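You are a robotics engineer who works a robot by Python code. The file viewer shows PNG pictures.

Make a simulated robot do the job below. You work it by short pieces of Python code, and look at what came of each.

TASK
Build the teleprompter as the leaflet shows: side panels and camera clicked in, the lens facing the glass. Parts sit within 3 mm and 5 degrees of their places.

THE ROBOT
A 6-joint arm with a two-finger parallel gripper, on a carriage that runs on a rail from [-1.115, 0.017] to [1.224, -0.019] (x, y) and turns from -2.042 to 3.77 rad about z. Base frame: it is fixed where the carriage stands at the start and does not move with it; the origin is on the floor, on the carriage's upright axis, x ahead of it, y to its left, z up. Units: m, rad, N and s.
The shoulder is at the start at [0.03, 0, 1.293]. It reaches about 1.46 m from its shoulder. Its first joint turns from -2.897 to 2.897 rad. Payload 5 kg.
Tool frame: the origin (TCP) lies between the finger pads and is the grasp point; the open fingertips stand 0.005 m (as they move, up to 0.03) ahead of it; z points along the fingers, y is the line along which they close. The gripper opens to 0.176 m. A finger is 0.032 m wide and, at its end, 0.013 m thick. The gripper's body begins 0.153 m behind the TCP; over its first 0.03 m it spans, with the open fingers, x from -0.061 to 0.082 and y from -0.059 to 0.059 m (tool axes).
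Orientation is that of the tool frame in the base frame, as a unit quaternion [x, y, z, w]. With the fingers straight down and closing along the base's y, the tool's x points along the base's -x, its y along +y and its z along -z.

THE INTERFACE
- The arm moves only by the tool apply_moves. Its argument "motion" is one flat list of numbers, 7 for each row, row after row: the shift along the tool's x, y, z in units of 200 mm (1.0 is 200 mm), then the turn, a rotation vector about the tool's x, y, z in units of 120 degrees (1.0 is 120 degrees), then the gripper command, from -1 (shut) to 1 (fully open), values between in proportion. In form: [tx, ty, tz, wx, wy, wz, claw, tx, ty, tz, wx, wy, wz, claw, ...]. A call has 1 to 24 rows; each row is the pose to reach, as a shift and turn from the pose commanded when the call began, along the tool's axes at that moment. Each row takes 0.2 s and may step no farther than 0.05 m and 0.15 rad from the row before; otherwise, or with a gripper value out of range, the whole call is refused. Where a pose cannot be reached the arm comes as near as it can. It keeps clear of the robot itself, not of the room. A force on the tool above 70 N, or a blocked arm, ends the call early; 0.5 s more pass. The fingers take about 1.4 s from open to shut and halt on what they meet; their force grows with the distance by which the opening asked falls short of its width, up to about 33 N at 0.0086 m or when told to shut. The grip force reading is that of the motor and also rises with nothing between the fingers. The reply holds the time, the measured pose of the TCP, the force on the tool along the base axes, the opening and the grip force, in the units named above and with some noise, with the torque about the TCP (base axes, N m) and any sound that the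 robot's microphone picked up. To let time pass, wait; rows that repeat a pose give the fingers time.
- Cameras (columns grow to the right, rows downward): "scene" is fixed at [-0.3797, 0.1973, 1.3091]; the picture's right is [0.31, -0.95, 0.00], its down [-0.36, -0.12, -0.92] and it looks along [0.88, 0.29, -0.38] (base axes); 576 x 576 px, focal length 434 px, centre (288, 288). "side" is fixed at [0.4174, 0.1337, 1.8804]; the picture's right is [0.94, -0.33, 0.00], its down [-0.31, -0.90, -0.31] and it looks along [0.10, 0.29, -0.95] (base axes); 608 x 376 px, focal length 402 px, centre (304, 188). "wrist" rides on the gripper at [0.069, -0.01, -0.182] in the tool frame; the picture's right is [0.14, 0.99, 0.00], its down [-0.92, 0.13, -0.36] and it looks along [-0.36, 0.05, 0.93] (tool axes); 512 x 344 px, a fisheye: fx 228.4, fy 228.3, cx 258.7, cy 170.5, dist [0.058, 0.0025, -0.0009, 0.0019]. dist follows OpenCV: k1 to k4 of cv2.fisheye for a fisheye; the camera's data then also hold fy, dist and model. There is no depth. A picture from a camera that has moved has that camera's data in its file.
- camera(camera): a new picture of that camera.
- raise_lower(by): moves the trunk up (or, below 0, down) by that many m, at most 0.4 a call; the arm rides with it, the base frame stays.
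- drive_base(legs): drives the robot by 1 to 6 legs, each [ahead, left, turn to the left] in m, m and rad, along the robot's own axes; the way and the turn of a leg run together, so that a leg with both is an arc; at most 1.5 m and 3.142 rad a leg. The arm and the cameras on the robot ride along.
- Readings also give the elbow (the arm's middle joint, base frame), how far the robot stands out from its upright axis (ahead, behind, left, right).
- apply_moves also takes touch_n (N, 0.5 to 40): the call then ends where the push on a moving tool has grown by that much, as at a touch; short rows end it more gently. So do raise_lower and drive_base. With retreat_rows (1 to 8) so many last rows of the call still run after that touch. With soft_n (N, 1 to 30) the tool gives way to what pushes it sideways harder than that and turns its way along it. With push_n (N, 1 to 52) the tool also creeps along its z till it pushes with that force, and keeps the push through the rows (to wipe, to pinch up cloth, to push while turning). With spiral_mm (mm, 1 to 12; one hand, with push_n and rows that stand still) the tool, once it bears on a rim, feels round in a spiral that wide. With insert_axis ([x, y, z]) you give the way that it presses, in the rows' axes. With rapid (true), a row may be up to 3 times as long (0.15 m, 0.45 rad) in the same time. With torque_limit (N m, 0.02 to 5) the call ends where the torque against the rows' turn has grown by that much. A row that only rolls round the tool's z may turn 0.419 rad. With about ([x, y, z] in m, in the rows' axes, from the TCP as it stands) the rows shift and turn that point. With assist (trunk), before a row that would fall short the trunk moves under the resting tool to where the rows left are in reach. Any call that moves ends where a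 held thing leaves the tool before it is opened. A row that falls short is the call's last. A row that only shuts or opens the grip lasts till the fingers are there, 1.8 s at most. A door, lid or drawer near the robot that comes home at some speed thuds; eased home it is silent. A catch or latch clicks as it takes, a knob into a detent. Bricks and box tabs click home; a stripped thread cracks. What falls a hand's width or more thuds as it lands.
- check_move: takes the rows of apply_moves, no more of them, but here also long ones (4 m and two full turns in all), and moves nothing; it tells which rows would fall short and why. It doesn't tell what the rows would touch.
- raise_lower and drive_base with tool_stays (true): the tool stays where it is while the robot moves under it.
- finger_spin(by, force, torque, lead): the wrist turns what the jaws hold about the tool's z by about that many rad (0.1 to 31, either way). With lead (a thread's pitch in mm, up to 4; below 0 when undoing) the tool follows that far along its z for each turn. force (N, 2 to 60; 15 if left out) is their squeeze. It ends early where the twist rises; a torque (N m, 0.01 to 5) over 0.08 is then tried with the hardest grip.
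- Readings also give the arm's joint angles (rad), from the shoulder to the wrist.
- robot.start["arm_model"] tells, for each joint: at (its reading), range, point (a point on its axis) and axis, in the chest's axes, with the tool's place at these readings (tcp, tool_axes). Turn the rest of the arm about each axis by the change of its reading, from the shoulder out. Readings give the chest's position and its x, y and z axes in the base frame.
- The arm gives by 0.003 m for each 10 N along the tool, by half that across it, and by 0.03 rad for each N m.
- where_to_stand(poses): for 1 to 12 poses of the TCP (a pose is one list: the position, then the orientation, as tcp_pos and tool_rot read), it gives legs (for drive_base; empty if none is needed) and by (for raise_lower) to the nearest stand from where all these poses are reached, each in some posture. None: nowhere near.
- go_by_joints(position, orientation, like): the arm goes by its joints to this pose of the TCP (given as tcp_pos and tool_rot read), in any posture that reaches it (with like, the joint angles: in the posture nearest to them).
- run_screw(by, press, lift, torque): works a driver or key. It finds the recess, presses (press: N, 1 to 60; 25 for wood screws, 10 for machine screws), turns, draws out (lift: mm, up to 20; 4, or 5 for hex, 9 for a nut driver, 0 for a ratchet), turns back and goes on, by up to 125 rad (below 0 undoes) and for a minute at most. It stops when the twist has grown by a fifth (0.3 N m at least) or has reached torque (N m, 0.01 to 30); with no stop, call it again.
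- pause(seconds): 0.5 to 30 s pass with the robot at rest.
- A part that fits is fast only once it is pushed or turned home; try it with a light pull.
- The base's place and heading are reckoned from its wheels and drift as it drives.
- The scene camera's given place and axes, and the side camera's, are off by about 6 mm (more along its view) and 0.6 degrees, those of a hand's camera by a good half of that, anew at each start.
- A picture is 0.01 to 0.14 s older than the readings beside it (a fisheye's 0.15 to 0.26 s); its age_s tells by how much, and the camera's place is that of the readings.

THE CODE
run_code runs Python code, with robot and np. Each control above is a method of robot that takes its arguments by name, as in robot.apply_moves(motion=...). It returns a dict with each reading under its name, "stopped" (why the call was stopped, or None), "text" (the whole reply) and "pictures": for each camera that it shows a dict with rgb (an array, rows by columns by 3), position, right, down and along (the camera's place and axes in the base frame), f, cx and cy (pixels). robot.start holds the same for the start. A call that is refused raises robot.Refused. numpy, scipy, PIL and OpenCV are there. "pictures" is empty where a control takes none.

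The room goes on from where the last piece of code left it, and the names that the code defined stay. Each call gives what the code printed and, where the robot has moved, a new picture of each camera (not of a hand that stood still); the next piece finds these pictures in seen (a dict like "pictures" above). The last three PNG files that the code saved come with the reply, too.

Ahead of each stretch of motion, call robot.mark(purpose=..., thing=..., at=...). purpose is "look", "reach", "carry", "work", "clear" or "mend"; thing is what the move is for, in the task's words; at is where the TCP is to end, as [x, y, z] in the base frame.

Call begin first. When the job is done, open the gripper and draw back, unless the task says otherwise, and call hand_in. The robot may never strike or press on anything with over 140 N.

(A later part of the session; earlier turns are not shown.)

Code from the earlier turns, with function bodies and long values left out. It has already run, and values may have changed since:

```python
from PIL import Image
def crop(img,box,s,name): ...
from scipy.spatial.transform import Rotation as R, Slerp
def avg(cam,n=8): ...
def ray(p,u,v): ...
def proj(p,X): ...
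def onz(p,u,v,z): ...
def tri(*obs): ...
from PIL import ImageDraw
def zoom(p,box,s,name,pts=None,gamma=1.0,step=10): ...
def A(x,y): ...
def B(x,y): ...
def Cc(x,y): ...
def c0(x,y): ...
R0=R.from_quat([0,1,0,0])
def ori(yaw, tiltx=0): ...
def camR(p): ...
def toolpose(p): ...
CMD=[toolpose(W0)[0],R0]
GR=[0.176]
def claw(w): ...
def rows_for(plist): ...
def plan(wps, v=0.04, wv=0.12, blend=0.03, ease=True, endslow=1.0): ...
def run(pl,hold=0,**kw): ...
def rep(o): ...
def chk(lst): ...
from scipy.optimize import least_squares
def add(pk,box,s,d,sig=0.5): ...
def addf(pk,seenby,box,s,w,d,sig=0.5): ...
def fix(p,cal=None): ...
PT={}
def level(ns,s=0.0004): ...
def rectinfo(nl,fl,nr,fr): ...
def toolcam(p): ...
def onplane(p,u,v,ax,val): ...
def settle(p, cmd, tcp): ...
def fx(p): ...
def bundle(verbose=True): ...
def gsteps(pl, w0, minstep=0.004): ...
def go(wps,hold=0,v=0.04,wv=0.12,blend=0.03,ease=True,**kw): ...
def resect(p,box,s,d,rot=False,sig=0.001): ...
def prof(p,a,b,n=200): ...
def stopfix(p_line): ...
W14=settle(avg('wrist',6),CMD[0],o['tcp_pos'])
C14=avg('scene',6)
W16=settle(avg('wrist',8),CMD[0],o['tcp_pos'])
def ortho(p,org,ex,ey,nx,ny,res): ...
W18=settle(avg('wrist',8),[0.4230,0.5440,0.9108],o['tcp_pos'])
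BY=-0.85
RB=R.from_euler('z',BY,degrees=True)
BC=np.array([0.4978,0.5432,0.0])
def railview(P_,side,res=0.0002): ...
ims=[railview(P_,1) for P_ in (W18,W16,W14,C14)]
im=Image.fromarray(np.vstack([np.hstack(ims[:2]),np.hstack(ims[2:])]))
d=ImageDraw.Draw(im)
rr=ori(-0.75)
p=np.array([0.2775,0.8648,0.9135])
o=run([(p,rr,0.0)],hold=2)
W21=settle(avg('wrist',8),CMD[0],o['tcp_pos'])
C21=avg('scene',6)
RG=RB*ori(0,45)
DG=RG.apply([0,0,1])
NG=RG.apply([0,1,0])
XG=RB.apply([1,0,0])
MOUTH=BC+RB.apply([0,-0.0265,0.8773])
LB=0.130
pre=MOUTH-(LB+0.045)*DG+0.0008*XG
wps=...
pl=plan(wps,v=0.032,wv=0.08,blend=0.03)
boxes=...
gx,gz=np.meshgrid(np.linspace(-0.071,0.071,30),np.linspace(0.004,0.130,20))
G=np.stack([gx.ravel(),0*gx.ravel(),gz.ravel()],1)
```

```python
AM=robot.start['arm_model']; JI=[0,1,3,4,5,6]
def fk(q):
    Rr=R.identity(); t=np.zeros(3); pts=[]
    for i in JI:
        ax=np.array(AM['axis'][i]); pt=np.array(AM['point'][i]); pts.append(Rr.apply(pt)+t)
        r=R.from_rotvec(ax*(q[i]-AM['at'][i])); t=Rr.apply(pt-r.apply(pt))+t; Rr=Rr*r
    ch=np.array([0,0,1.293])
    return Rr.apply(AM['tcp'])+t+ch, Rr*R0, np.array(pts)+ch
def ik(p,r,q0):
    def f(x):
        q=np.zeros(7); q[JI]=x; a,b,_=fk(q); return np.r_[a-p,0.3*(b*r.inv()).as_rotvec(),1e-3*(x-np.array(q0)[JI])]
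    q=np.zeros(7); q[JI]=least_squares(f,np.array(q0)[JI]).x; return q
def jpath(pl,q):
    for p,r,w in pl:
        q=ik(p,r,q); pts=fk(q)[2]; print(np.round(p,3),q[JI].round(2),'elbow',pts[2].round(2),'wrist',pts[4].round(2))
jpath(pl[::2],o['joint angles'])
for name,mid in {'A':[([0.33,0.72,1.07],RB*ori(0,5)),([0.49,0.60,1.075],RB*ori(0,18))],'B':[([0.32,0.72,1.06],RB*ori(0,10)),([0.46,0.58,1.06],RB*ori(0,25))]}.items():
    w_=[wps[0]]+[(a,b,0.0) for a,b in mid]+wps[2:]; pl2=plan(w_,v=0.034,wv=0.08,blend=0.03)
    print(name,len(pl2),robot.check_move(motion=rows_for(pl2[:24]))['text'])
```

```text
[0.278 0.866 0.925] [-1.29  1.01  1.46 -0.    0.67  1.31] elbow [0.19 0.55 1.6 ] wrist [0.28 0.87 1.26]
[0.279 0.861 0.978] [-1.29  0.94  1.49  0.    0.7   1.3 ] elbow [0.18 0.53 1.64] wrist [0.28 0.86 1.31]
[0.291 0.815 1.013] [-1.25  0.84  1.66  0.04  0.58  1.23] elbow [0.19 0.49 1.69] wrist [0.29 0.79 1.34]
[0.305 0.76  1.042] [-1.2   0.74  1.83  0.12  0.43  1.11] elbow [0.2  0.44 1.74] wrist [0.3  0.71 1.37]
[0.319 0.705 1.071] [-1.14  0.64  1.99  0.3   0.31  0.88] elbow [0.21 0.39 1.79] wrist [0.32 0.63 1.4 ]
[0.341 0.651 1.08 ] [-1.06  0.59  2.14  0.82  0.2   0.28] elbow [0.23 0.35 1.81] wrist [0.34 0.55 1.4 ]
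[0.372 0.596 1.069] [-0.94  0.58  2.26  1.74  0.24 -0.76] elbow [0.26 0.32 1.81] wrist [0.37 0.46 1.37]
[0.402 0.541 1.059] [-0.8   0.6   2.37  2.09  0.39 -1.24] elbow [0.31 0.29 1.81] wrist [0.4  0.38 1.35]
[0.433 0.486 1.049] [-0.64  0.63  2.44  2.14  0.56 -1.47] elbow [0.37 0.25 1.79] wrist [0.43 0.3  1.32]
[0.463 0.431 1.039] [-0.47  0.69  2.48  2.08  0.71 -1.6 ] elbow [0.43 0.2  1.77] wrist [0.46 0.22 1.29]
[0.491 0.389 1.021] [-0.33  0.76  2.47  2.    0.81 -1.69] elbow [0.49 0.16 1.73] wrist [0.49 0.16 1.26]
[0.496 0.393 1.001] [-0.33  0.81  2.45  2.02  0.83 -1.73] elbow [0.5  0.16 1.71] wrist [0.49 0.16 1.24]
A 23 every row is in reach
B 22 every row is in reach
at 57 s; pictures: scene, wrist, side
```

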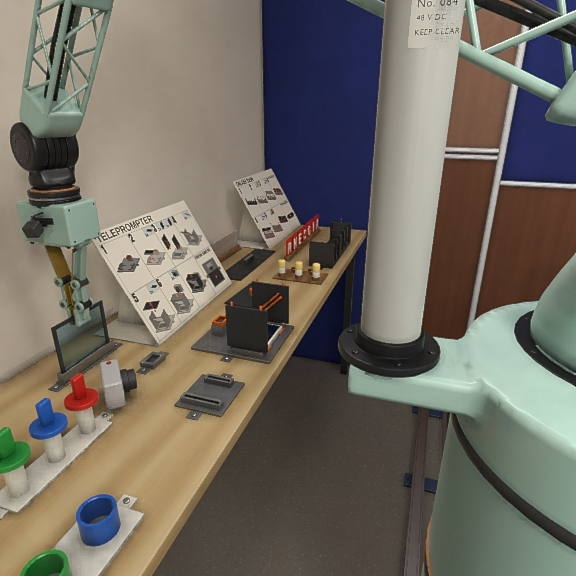

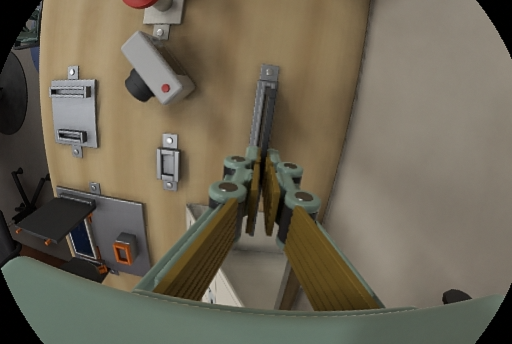

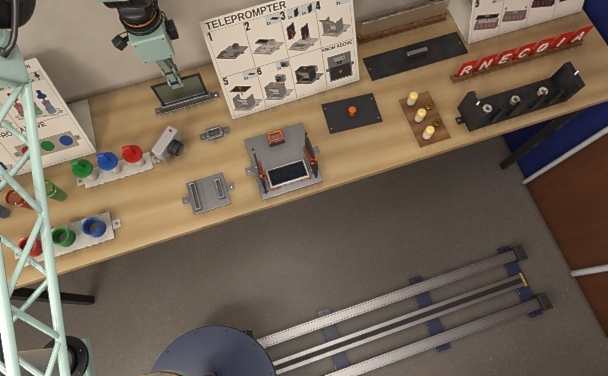

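```python
w_=[wps[0],([0.33,0.73,1.075],RB*ori(0,4),0.0),([0.49,0.59,1.075],RB*ori(0,20),0.0),(pre+[0,-0.012,0.030],RG,0.0),(pre,RG,0.0)]
pl=plan(w_,v=0.034,wv=0.08,blend=0.03); print(len(pl))
jpath(pl,o['joint angles'])
for k,(lo,hi) in boxes.items():
    ds=[np.linalg.norm(np.maximum(0,np.maximum(lo-(p+r.apply(G)),(p+r.apply(G))-hi)),axis=1).min() for p,r,w in pl]; print(k,np.round(ds[6:],3))
lx,lt=np.meshgrid(np.linspace(0.393,0.815,60),np.linspace(0,1,40)); LF=np.stack([lx.ravel(),0.763+0.152*lt.ravel(),0.784+0.26*lt.ravel()],1)
from scipy.spatial import cKDTree
kt=cKDTree(LF); print('leaflet',np.round([kt.query(p+r.apply(G))[0].min() for p,r,w in pl[:12]],3))
print(robot.check_move(motion=rows_for(pl[:24]))['text'])
```

```text
23
[0.278 0.866 0.925] [-1.29  1.01  1.46 -0.    0.67  1.31] elbow [0.19 0.55 1.6 ] wrist [0.28 0.87 1.26]
[0.278 0.866 0.951] [-1.29  0.98  1.46 -0.    0.7   1.31] elbow [0.19 0.54 1.62] wrist [0.28 0.87 1.28]
[0.28  0.86  0.981] [-1.29  0.94  1.48  0.    0.71  1.3 ] elbow [0.18 0.53 1.64] wrist [0.28 0.86 1.31]
[0.288 0.84  1.002] [-1.27  0.9   1.54  0.01  0.69  1.28] elbow [0.19 0.51 1.66] wrist [0.29 0.84 1.34]
[0.298 0.814 1.02 ] [-1.25  0.85  1.61  0.01  0.66  1.25] elbow [0.19 0.49 1.69] wrist [0.3  0.8  1.35]
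[0.308 0.787 1.037] [-1.23  0.8   1.68  0.02  0.62  1.22] elbow [0.2  0.47 1.71] wrist [0.31 0.77 1.37]
[0.318 0.761 1.055] [-1.2   0.75  1.74  0.03  0.6   1.19] elbow [0.2  0.45 1.74] wrist [0.32 0.74 1.39]
[0.331 0.735 1.069] [-1.17  0.71  1.8   0.05  0.56  1.14] elbow [0.21 0.42 1.76] wrist [0.33 0.71 1.4 ]
[0.351 0.711 1.075] [-1.13  0.68  1.86  0.09  0.51  1.06] elbow [0.22 0.4  1.77] wrist [0.35 0.68 1.41]
[0.376 0.689 1.075] [-1.08  0.66  1.91  0.16  0.44  0.95] elbow [0.24 0.38 1.78] wrist [0.38 0.64 1.4 ]
[0.402 0.667 1.075] [-1.02  0.65  1.96  0.27  0.38  0.79] elbow [0.25 0.37 1.78] wrist [0.4 0.6 1.4]
[0.427 0.645 1.075] [-0.96  0.64  2.    0.41  0.34  0.6 ] elbow [0.27 0.35 1.79] wrist [0.43 0.57 1.4 ]
[0.452 0.623 1.075] [-0.9   0.63  2.03  0.6   0.31  0.36] elbow [0.29 0.33 1.79] wrist [0.45 0.53 1.39]
[0.476 0.601 1.075] [-0.84  0.63  2.06  0.82  0.29  0.08] elbow [0.31 0.31 1.79] wrist [0.47 0.49 1.39]
[0.489 0.574 1.071] [-0.78  0.62  2.12  1.15  0.29 -0.3 ] elbow [0.33 0.29 1.8 ] wrist [0.49 0.45 1.38]
[0.491 0.542 1.065] [-0.71  0.62  2.2   1.53  0.33 -0.74] elbow [0.34 0.27 1.8 ] wrist [0.49 0.4  1.36]
[0.492 0.509 1.058] [-0.64  0.63  2.27  1.78  0.41 -1.07] elbow [0.36 0.25 1.79] wrist [0.49 0.34 1.35]
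[0.493 0.476 1.051] [-0.57  0.64  2.34  1.92  0.51 -1.3 ] elbow [0.39 0.23 1.79] wrist [0.49 0.29 1.33]
[0.494 0.444 1.044] [-0.48  0.67  2.39  1.97  0.62 -1.45] elbow [0.42 0.2  1.77] wrist [0.49 0.24 1.31]
[0.495 0.411 1.037] [-0.39  0.71  2.44  1.98  0.72 -1.57] elbow [0.45 0.17 1.76] wrist [0.49 0.19 1.29]
[0.496 0.391 1.023] [-0.33  0.76  2.46  1.98  0.8  -1.67] elbow [0.48 0.16 1.73] wrist [0.49 0.16 1.26]
[0.496 0.39  1.009] [-0.32  0.79  2.46  2.    0.83 -1.71] elbow [0.5  0.16 1.72] wrist [0.49 0.15 1.24]
[0.496 0.393 1.001] [-0.33  0.81  2.45  2.02  0.83 -1.73] elbow [0.5  0.16 1.71] wrist [0.49 0.16 1.24]
cam [0.078 0.095 0.107 0.119 0.136 0.155 0.177 0.2   0.216 0.226 0.236 0.249
 0.264 0.281 0.289 0.286 0.282]
PL [0.175 0.152 0.134 0.118 0.103 0.089 0.075 0.062 0.048 0.036 0.033 0.031
 0.029 0.028 0.021 0.012 0.008]
PR [0.246 0.222 0.195 0.166 0.138 0.111 0.086 0.065 0.048 0.036 0.033 0.031
 0.029 0.028 0.021 0.012 0.008]
stick [0.118 0.132 0.153 0.178 0.203 0.228 0.254 0.279 0.296 0.304 0.312 0.322
 0.334 0.348 0.356 0.356 0.355]
leaflet [0.048 0.045 0.042 0.034 0.025 0.04  0.068 0.095 0.115 0.129 0.143 0.158]
every row is in reach
at 57 s; pictures: scene, wrist, side
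```

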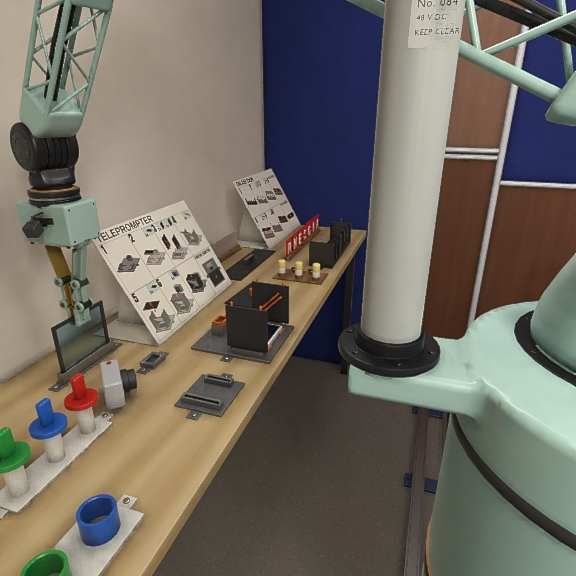

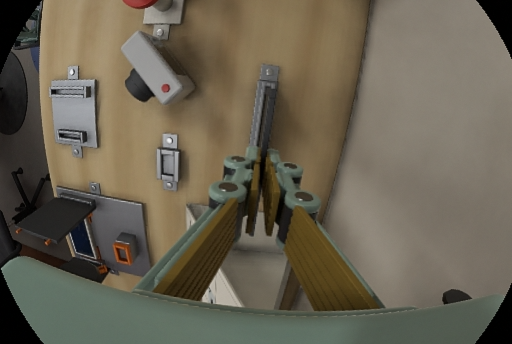

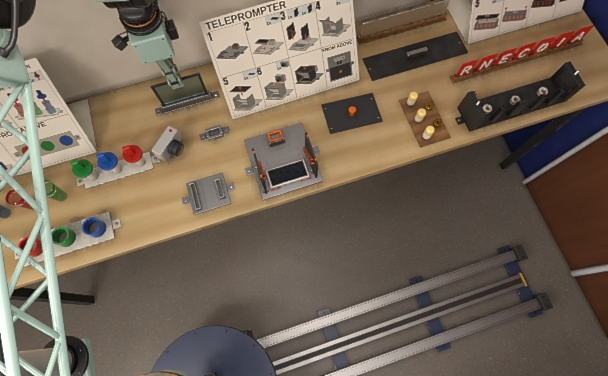

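```python
def jplan(wps,q,v=0.045,dq=0.25,blend=0.03,first=0.3):
    d=plan(wps,v=0.003,wv=0.009,blend=blend,ease=False); d=[(CMD[0],CMD[1],GR[0])]+d; c=[0]; 
    for a,b in zip(d[:-1],d[1:]):
        q2=ik(b[0],b[1],q); c.append(c[-1]+max(np.linalg.norm(b[0]-a[0])/v,np.abs(q2-np.array(q)).max()/dq if len(c)>1 else 0,(a[1].inv()*b[1]).magnitude()/0.13)); q=q2
    n=2
    while True:
        i=np.arange(n)+0.5; sp=np.minimum(1,np.minimum((i+first)/3.0,(n-i+0.1)/3.0))
        if sp.sum()>=c[-1]: break
        n+=1
    ss=np.cumsum(sp)/sp.sum()*c[-1]; out=[]
    P_=np.array([a[0] for a in d]); sl=Slerp(c,R.concatenate([a[1] for a in d])); g=[a[2] for a in d]
    for s in ss:
        s=min(s,c[-1]); out.append((np.array([np.interp(s,c,P_[:,k]) for k in range(3)]),sl(s),float(np.interp(s,c,g))))
    return gsteps(out,GR[0])
pre=MOUTH-(LB+0.050)*DG+0.0008*XG
w_=[wps[0],([0.325,0.73,1.075],RB*ori(0,4),0.0),([0.49,0.59,1.075],RB*ori(0,20),0.0),(pre+[0,-0.008,0.026],RG,0.0),(pre,RG,0.0)]
pl=jplan(w_,o['joint angles'],v=0.046,dq=0.30,first=0.0); print(len(pl),[round(float(np.linalg.norm(a[0]-b[0])),3) for a,b in zip([(CMD[0],)]+pl[:-1],pl)])
assert len(pl)<=24
ck=robot.check_move(motion=rows_for(pl))['text']; print(ck); assert ck.startswith('every')
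robot.mark(purpose='carry',thing='glass',at=[float(x) for x in MOUTH-(LB-0.096)*DG])
o=run(pl,hold=1 if len(pl)<24 else 0); rep(o)
W22=settle(avg('wrist',10),CMD[0],o['tcp_pos']); C22=avg('scene',8); S22=avg('side',4)
names=[n for n in PT]
zoom(W22,(0,0,512,344),3,'a.png',step=20,gamma=0.8)
zoom(W22,(200,50,340,230),7,'b.png',gamma=0.65)
zoom(C22,(210,220,350,370),8,'c.png',gamma=0.6)
```

```text
20 [0.008, 0.023, 0.037, 0.044, 0.045, 0.045, 0.044, 0.045, 0.045, 0.044, 0.039, 0.028, 0.021, 0.022, 0.027, 0.04, 0.045, 0.039, 0.021, 0.009]
every row is in reach
t: 62.0
tcp_pos: [0.4979, 0.3895, 1.0029]
tool_rot: [0.005, 0.925, 0.381, -0.001]
force: [0.5, 0.0, -1.2]
torque: [-0.04, 0.02, 0.07]
grip_width: 0.0048
gripper_force: 29.5
joint angles: [-0.321, 0.801, 0.0, 2.449, 1.995, 0.82, -1.702]
elbow: [0.5029, 0.1579, 1.7147]
joints allow a turn about the tool's z of: [4.712, -1.222]
trunk travel left (down, up): [-0.26, 0.09]
robot x, y, heading: [0.002, -0.0037, -0.004]
stands out: [1.456, 1.347, 0.419, 0.247]
chest position: [-0.0003, 0.0008, 1.2931]
chest axes: [[1.0, 0.0, -0.0001], [0.0, 1.0, -0.0001], [0.0001, 0.0001, 1.0]]
camTCP [0.4988 0.3891 1.003 ] cmd [0.4963 0.3894 1.0046] rot err deg [-0.38  0.4   0.18]
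at 62 s; pictures: scene, wrist, side, a.png, b.png, c.png
```

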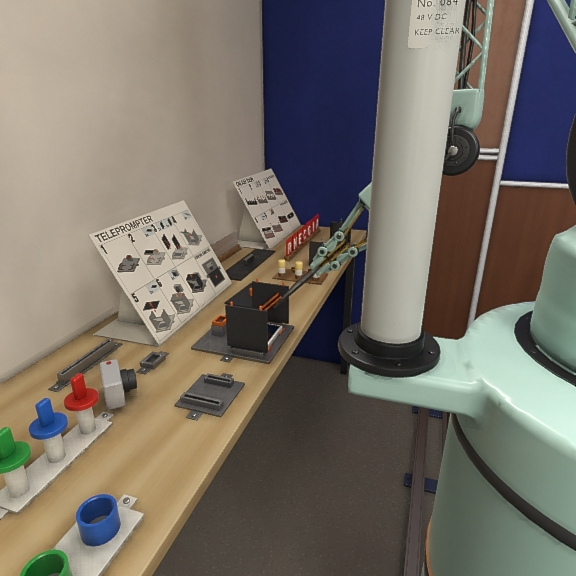

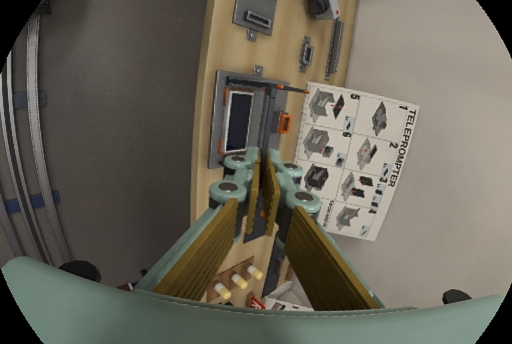

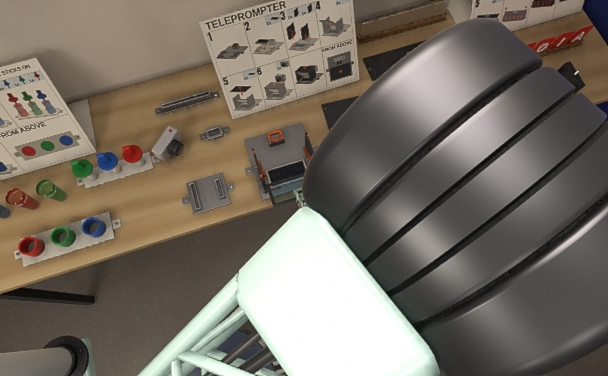

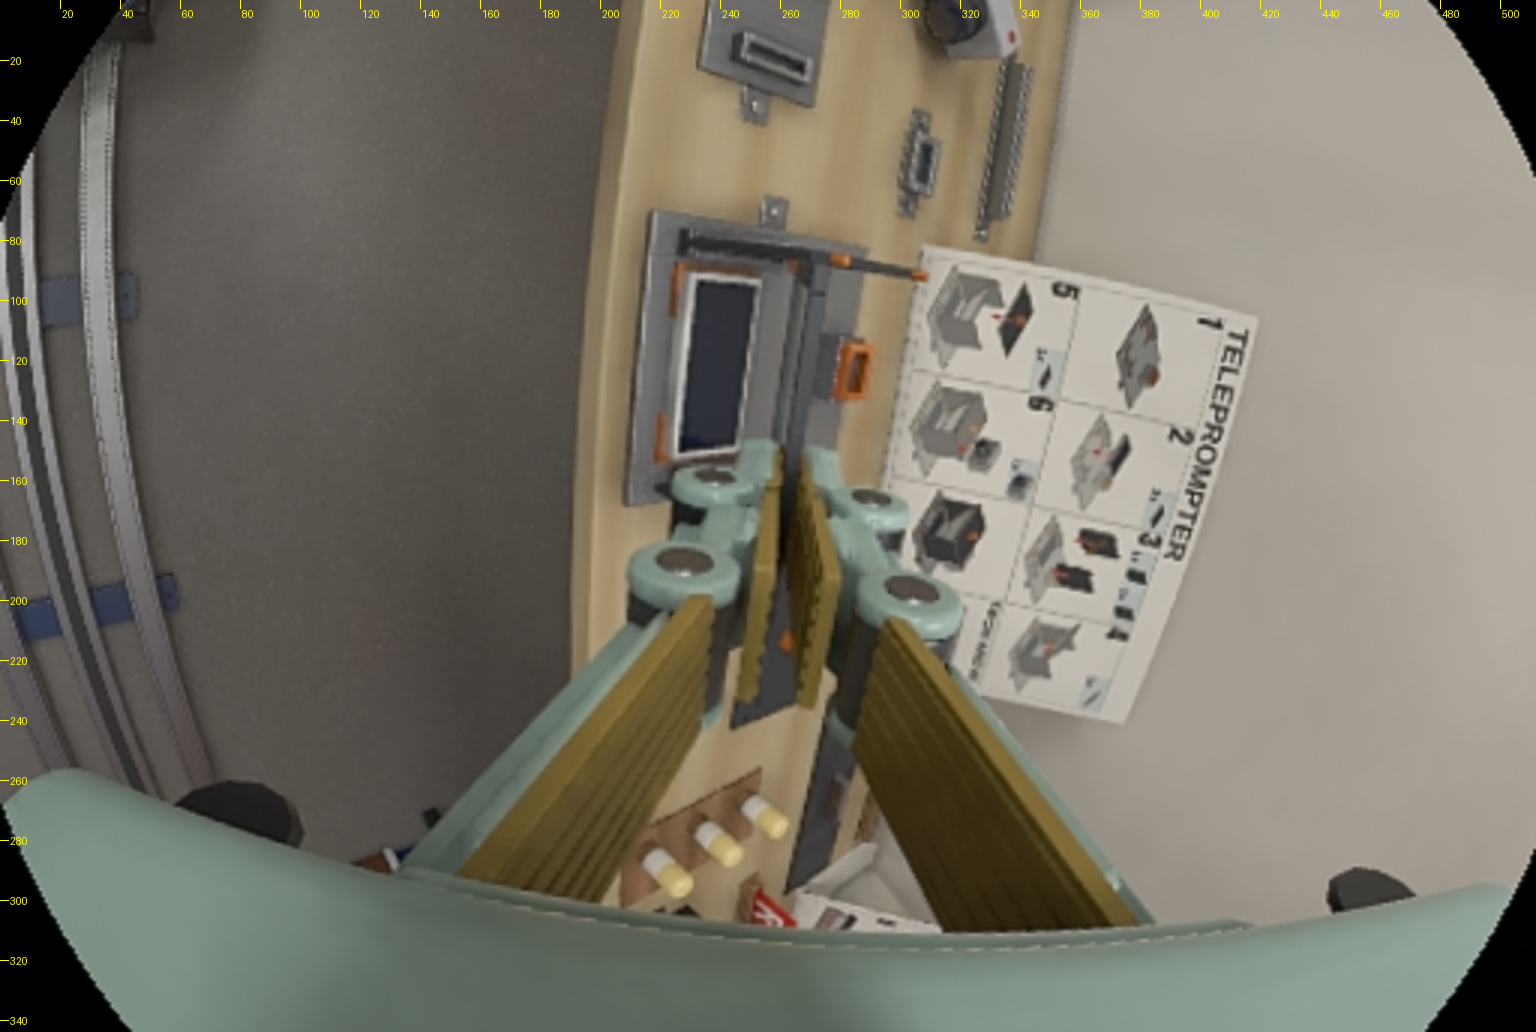

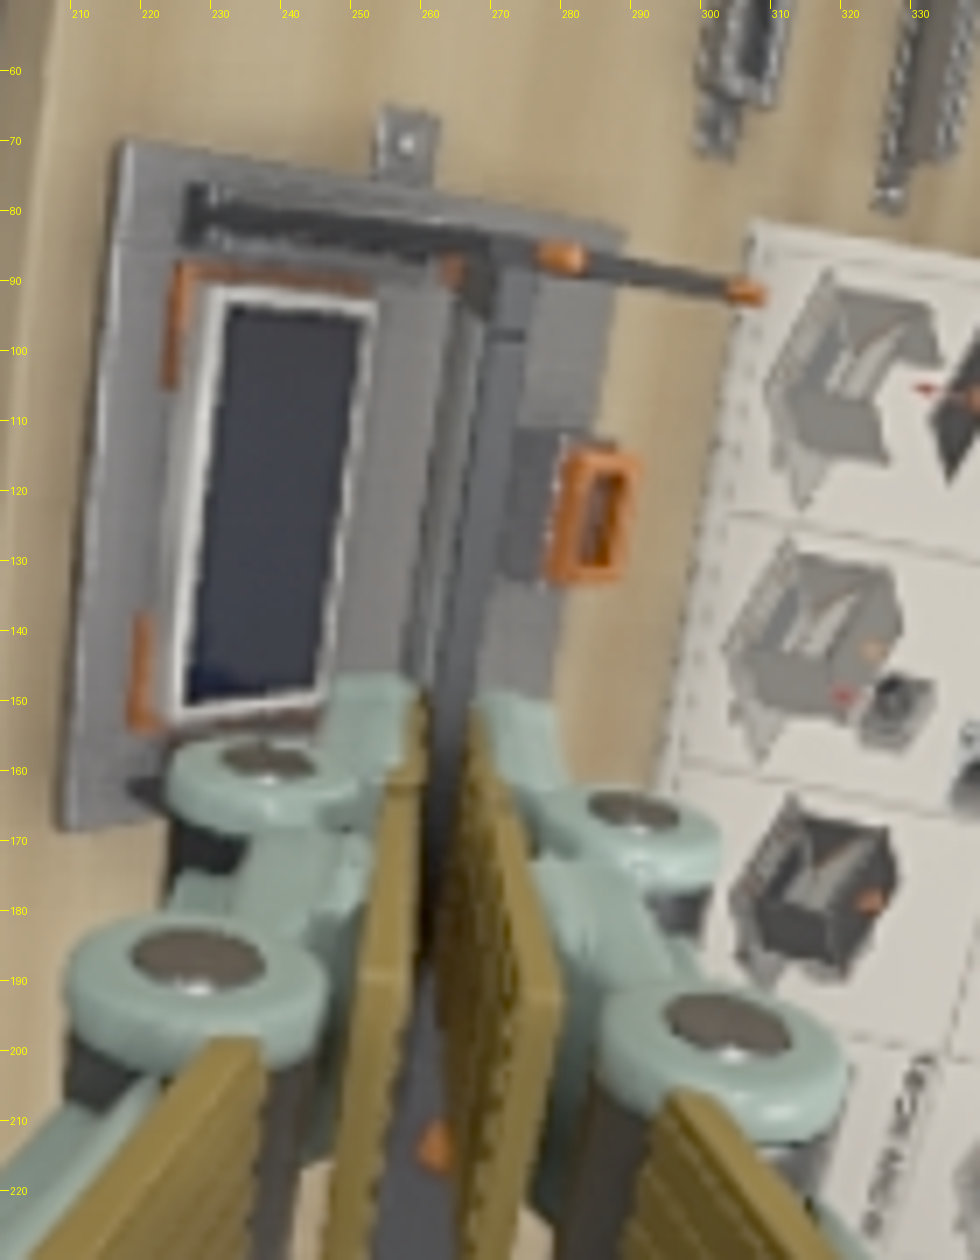

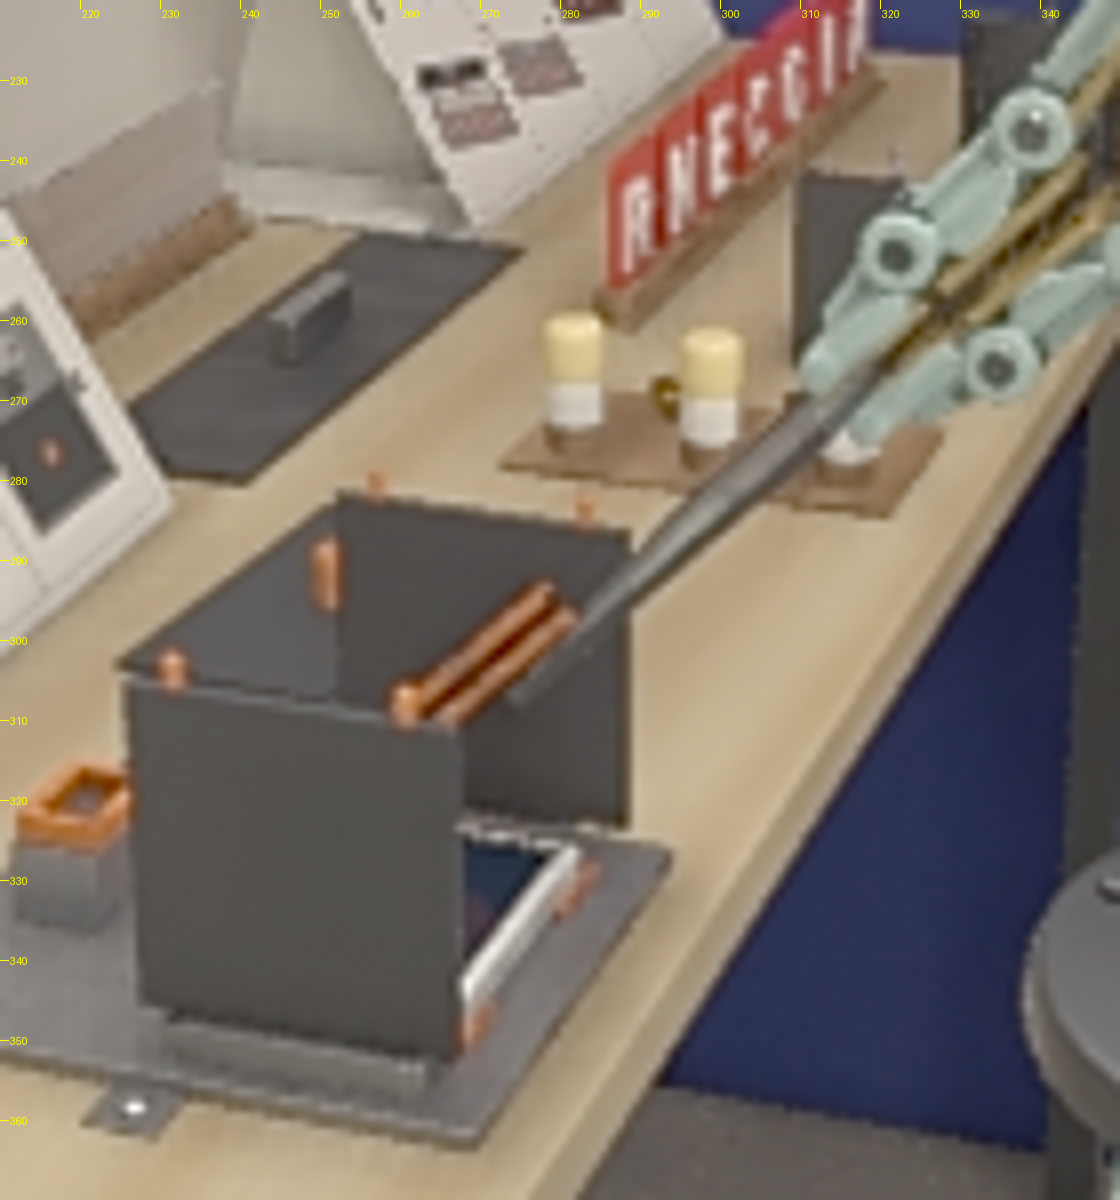

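```python
W22['position']=W22['position']+np.array([0.001,0,-0.0008])
d22={'base near-left':(124,140),'base screwL':(407,143),'base far-left':(626,231),'base near-right':(63,828),'PL pin near':(574,259),'PL pin far':(757,294),'trayL near':(184,270),'trayL near tip':(170,385),'trayR near tip':(143,619),'trayR near':(139,723),'shoe fl':(638,456),'shoe fr':(621,585)}
t22=resect(W22,(200,50),7,d22,sig=0.0015); r22=toolpose(W22)[1]; print(t22.round(4))
def gpts(tp,tr,xc=0.0008,y0=0,y1=0,hw=0.071,z0=0.004,z1=0.130,th=0.0022):
    return np.array([tp+tr.apply([xc+sx*hw,y+sy*th,z]) for sx in (1,-1) for z,y in ((z0,y0),(z1,y1)) for sy in (1,-1)])
def groove(side):
    return np.array([BC+RB.apply([side*x,-0.0265,0.8773])+n*NG for x in (0.0665,0.0722) for n in (0.0082,0.0037,-0.0037,-0.0082)])
zoom(W22,(245,72,295,150),16,'a.png',gamma=0.6,step=5,pts=proj(fx(W22),np.vstack([gpts(t22,r22),groove(-1)])))
zoom(W22,(245,72,295,150),16,'b.png',gamma=0.6,step=5)
zoom(C22,(255,250,335,320),16,'c.png',gamma=0.6,pts=proj(fx(C22),np.vstack([gpts(t22,r22),groove(1)[:4]])))
```

```text
off [-0.7  0.5  1.1] res px [ 0.2 -0.1  0.4 -0.   0.  -0.6  0.3  0.7 -0.9  0.1  0.4  0.4 -0.2 -0.3
 -0.1  0.4  0.2 -0.7 -0.   0.2  0.5 -0.  -0.3 -0.4]
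[0.4977 0.3899 1.0041]
at 62 s; pictures: a.png, b.png, c.png
```

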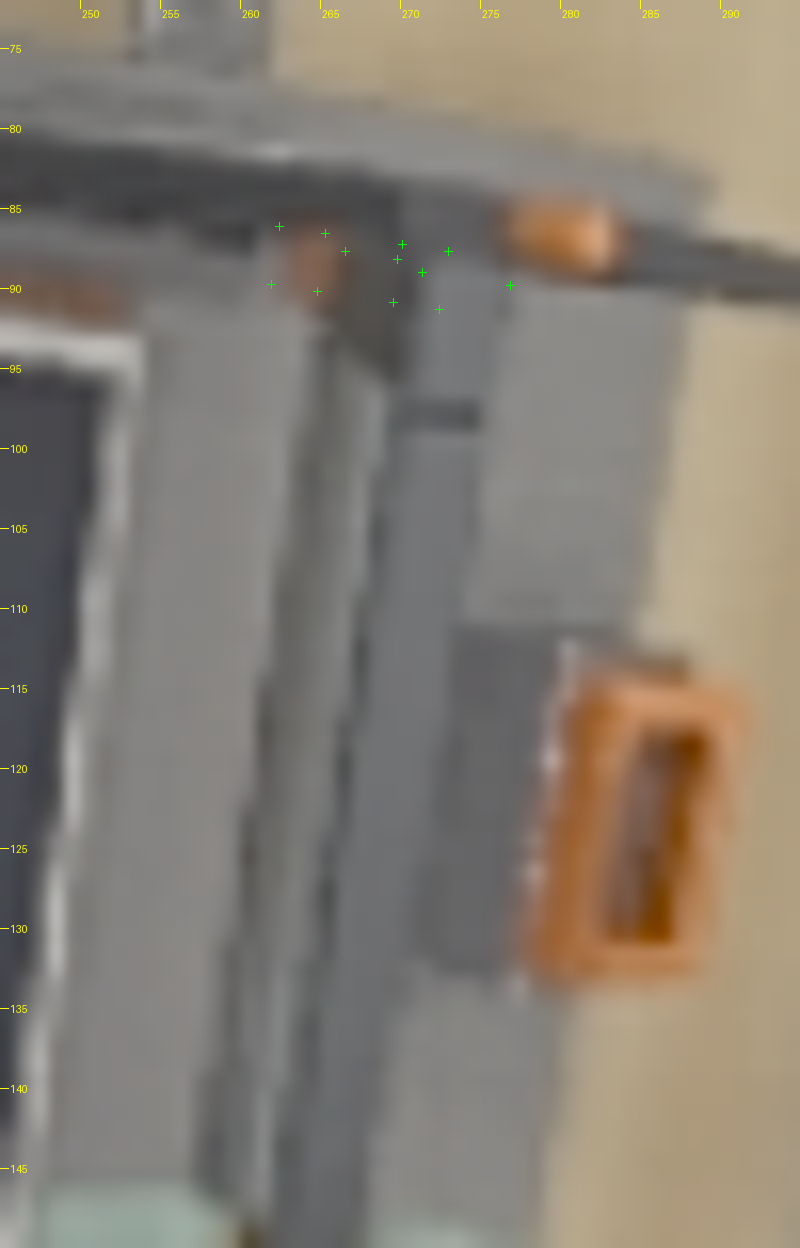

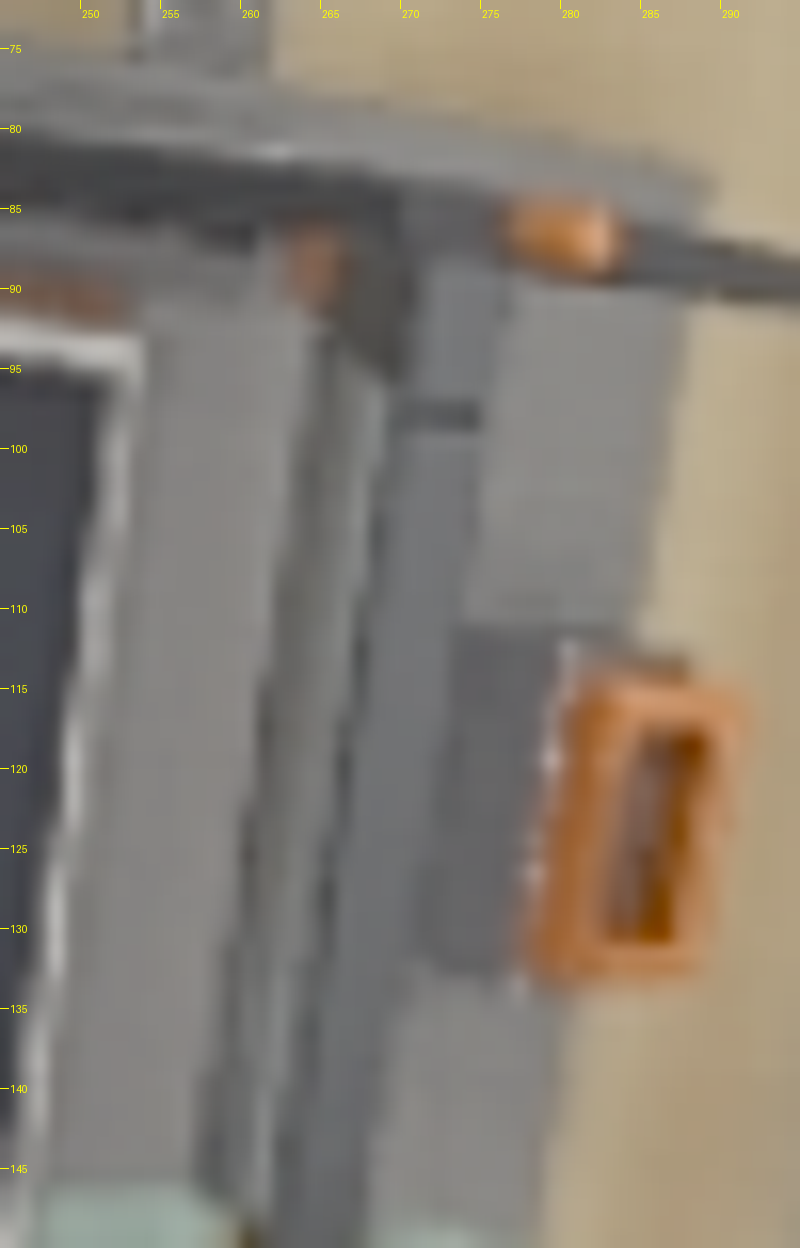

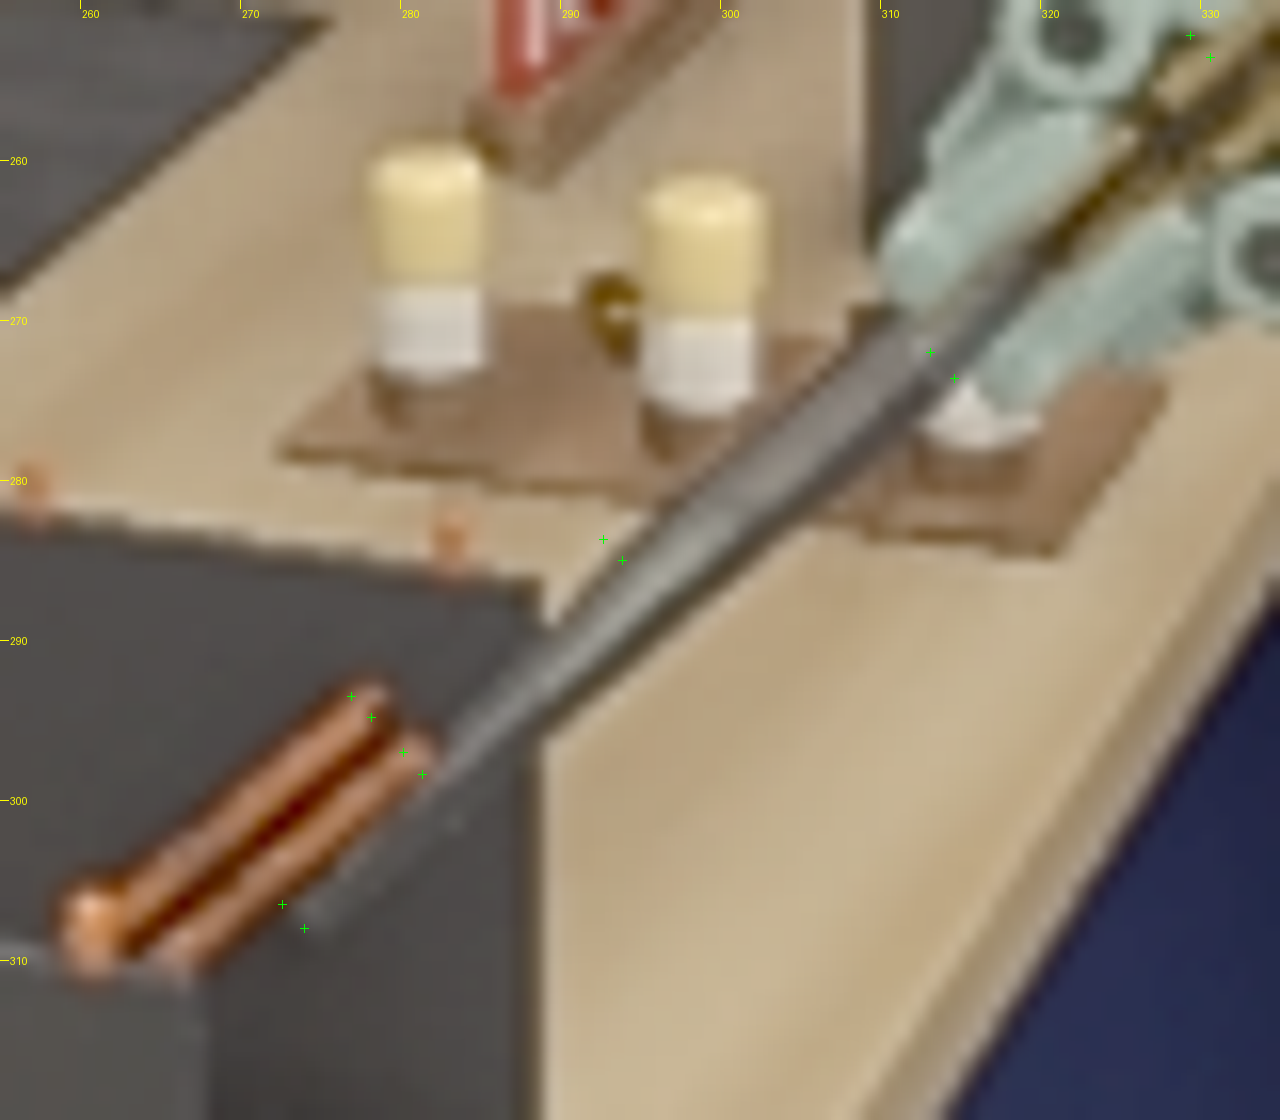

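```python
def gframe(X): 
    d=np.asarray(X)-MOUTH; return np.stack([d@XG,d@NG,d@DG],-1)
print('model corners x,n,d (mm)\n',(gframe(gpts(t22,r22,th=0)[::2])*1000).round(1))
lum=W22['rgb'].astype(float).mean(2)
T=toolcam(W22)
for v in (95,100,105,110,118,126,134,142):
    row=lum[v-1:v+2].mean(0); u0=int(265-(v-95)*0.155)
    seg=row[u0-4:u0+14]; g=np.diff(seg)
    i=np.argmin(g[:6]); w=np.clip(-g[max(i-1,0):i+2],0,None); ul=u0-4+1+(np.arange(max(i-1,0),i+2)*w).sum()/w.sum()
    j=10+np.argmax(np.abs(g[10:])); w=np.abs(g[j-1:j+2]); ur=u0-4+1+(np.arange(j-1,j-1+len(w))*w).sum()/w.sum()
    print(v,seg.round().astype(int),round(ul,2),'bottom lower y',(onplane(T,ul,v+.5,2,0.128)*1000).round(1),'top upper',(onplane(T,ur,v+.5,2,0.004)*1000).round(1))
for u in (272,273,274,275): print(u,lum[82:101,u].round().astype(int))
for u in (255,258,286,290,295): print(u,lum[79:94,u].round().astype(int))
F=fx(C22); lumc=C22['rgb'].astype(float).mean(2)
from scipy.ndimage import map_coordinates
for nm,xx,dd in (('near side',-0.071,-0.085),('near side',-0.071,-0.10),('near side',-0.071,-0.115),('far side',0.071,-0.055),('far side',0.071,-0.065),('rail',0.069,0.01),('rail',0.069,0.025)):
    ns=np.arange(-0.012,0.0121,0.001); X=MOUTH+xx*XG+dd*DG+ns[:,None]*NG
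    vals=np.mean([map_coordinates(lumc,(proj(F,X+e*DG)-0.5)[:,::-1].T,order=1) for e in np.linspace(-0.005,0.005,7)],0); print(nm,dd,vals.round().astype(int))
```

```text
model corners x,n,d (mm)
 [[ -69.7    0.2 -175.8]
 [ -70.6   -0.7  -49.8]
 [  72.3   -0.2 -174.8]
 [  71.4   -1.   -48.8]]
95 [90 91 89 65 48 58 59 55 41 49 64 73 72 71 73 86 91 92] 264.34 bottom lower y [ 61.1  -3.7 128. ] top upper [67.3  2.3  4. ]
100 [89 93 95 65 51 57 62 78 75 56 63 72 73 72 71 83 91 92] 263.32 bottom lower y [ 54.3  -4.1 128. ] top upper [63.2  2.2  4. ]
105 [88 90 94 82 61 54 63 74 85 47 60 70 70 70 70 68 85 88] 262.86 bottom lower y [ 47.6  -3.7 128. ] top upper [59.2  2.7  4. ]
110 [87 88 90 91 56 54 62 70 80 54 59 67 69 69 68 63 71 72] 262.05 bottom lower y [ 40.7  -3.8 128. ] top upper [55.   2.2  4. ]
118 [87 88 88 84 44 54 62 71 69 45 60 67 67 67 66 59 50 55] 260.93 bottom lower y [ 29.7  -3.8 128. ] top upper [48.4  2.6  4. ]
126 [88 89 90 78 44 58 63 75 64 44 61 64 64 65 62 56 54 56] 259.74 bottom lower y [ 18.5  -3.8 128. ] top upper [41.6  2.   4. ]
134 [87 88 89 89 73 53 67 67 83 65 52 59 64 62 62 63 70 78] 258.54 bottom lower y [  7.2  -3.9 128. ] top upper [34.9  2.7  4. ]
142 [86 86 87 89 62 49 57 62 86 55 50 58 60 60 59 71 84 90] 257.33 bottom lower y [ -4.3  -3.9 128. ] top upper [27.9  2.   4. ]
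272 [96 65 50 51 49 50 62 73 74 74 75 74 73 74 70 49 49 75 72]
273 [96 68 50 50 49 52 65 75 74 73 73 72 72 73 71 48 46 76 71]
274 [96 73 52 49 48 51 63 74 73 73 73 72 72 72 70 47 44 74 70]
275 [97 82 56 46 46 48 57 74 72 71 72 71 72 72 76 74 73 82 84]
255 [72 89 51 32 31 26 33 52 63 61 60 69 83 80 71]
258 [79 86 67 36 30 30 34 29 42 64 63 65 76 84 84]
286 [120 117 105  92  89  91  83  57  50  50  45  74  90  90  88]
290 [125 125 125 125 123 128 131 119  49  48  48  48 112 132 130]
295 [125 126 126 125 124 124 125 128 121  59  49  48  69 103 118]
near side -0.085 [46 40 35 33 32 32 33 36 38 38 40 47 58 68 68 63 60 58 53 47 40 34 30 30
 32]
near side -0.1 [115 116 117 119 122 122 114  93  66  44  36  43  60  76  83  77  65  55
  46  39  35  34  35  36  36]
near side -0.115 [116 115 116 118 121 124 122 105  72  45  35  43  65  90 101  96  82  71
  63  71  91 111 115 109 101]
far side -0.055 [ 60  83 104 111 109 100  88  75  64  58  66  83  99 107 103  97  92  90
  89  87  84  82  82  83  86]
far side -0.065 [53 71 86 94 94 89 82 76 69 59 52 55 63 69 71 69 66 62 61 60 61 64 68 72
 75]
rail 0.01 [44 45 43 43 48 60 74 81 79 66 47 31 24 30 47 68 85 92 89 75 56 38 28 26
 28]
rail 0.025 [45 38 33 34 45 63 77 83 76 60 40 25 20 25 40 59 75 84 82 72 57 40 30 28
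 29]
at 62 s; pictures: none, as the robot has not moved
```

```python
print('panel edges',[ (gframe(onz(fx(W22),u+.5,v,0.9035))*1000).round(1)[0] for u,v in ((286,86),(286,90.3),(290,87),(290,91.2),(295,88),(295,92.4))])
rg=R.from_rotvec(np.radians([1.0,-0.4,-0.18]))*RG
p0=CMD[0]+0.0005*NG-0.0009*XG
o=run([(p0+DG*d,rg,0.0) for d in (0.004,0.012,0.020,0.028,0.036,0.042)],touch_n=4)
rep(o)
W23=avg('wrist',10); C23=avg('scene',8)
zoom(W23,(200,50,340,230),7,'a.png',gamma=0.65)
zoom(W23,(245,72,295,150),16,'b.png',gamma=0.6,step=5)
zoom(C23,(255,250,335,320),16,'c.png',gamma=0.6)
```

```text
panel edges [np.float64(-77.8), np.float64(-71.4), np.float64(-77.4), np.float64(-71.0), np.float64(-77.4), np.float64(-70.5)]
STOPPED stopped in row 4: the force on the tool changed by as much as was asked; the commanded pose now lies on the row's line, as far along as the tool got
t: 63.7
tcp_pos: [0.4977, 0.4035, 0.9883]
tool_rot: [0.008, 0.92, 0.392, 0.005]
force: [0.1, -0.2, -0.6]
torque: [-0.08, 0.0, -0.03]
grip_width: 0.0048
gripper_force: 29.7
joint angles: [-0.339, 0.843, 0.0, 2.447, 2.054, 0.866, -1.752]
elbow: [0.5134, 0.1719, 1.6917]
joints allow a turn about the tool's z of: [4.712, -1.222]
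trunk travel left (down, up): [-0.26, 0.09]
robot x, y, heading: [0.002, -0.0037, -0.004]
stands out: [1.456, 1.347, 0.433, 0.247]
chest position: [-0.0005, 0.0006, 1.2931]
chest axes: [[1.0, 0.0002, 0.0001], [-0.0002, 1.0, 0.0001], [-0.0001, -0.0001, 1.0]]
heard: pop
stopped in row 4: the force on the tool changed by as much as was asked; the commanded pose now lies on the row's line, as far along as the tool got
camTCP [0.496  0.4022 0.9908] cmd [0.496  0.4022 0.9908] rot err deg [0. 0. 0.]
at 64 s; pictures: scene, wrist, side, a.png, b.png, c.png
```

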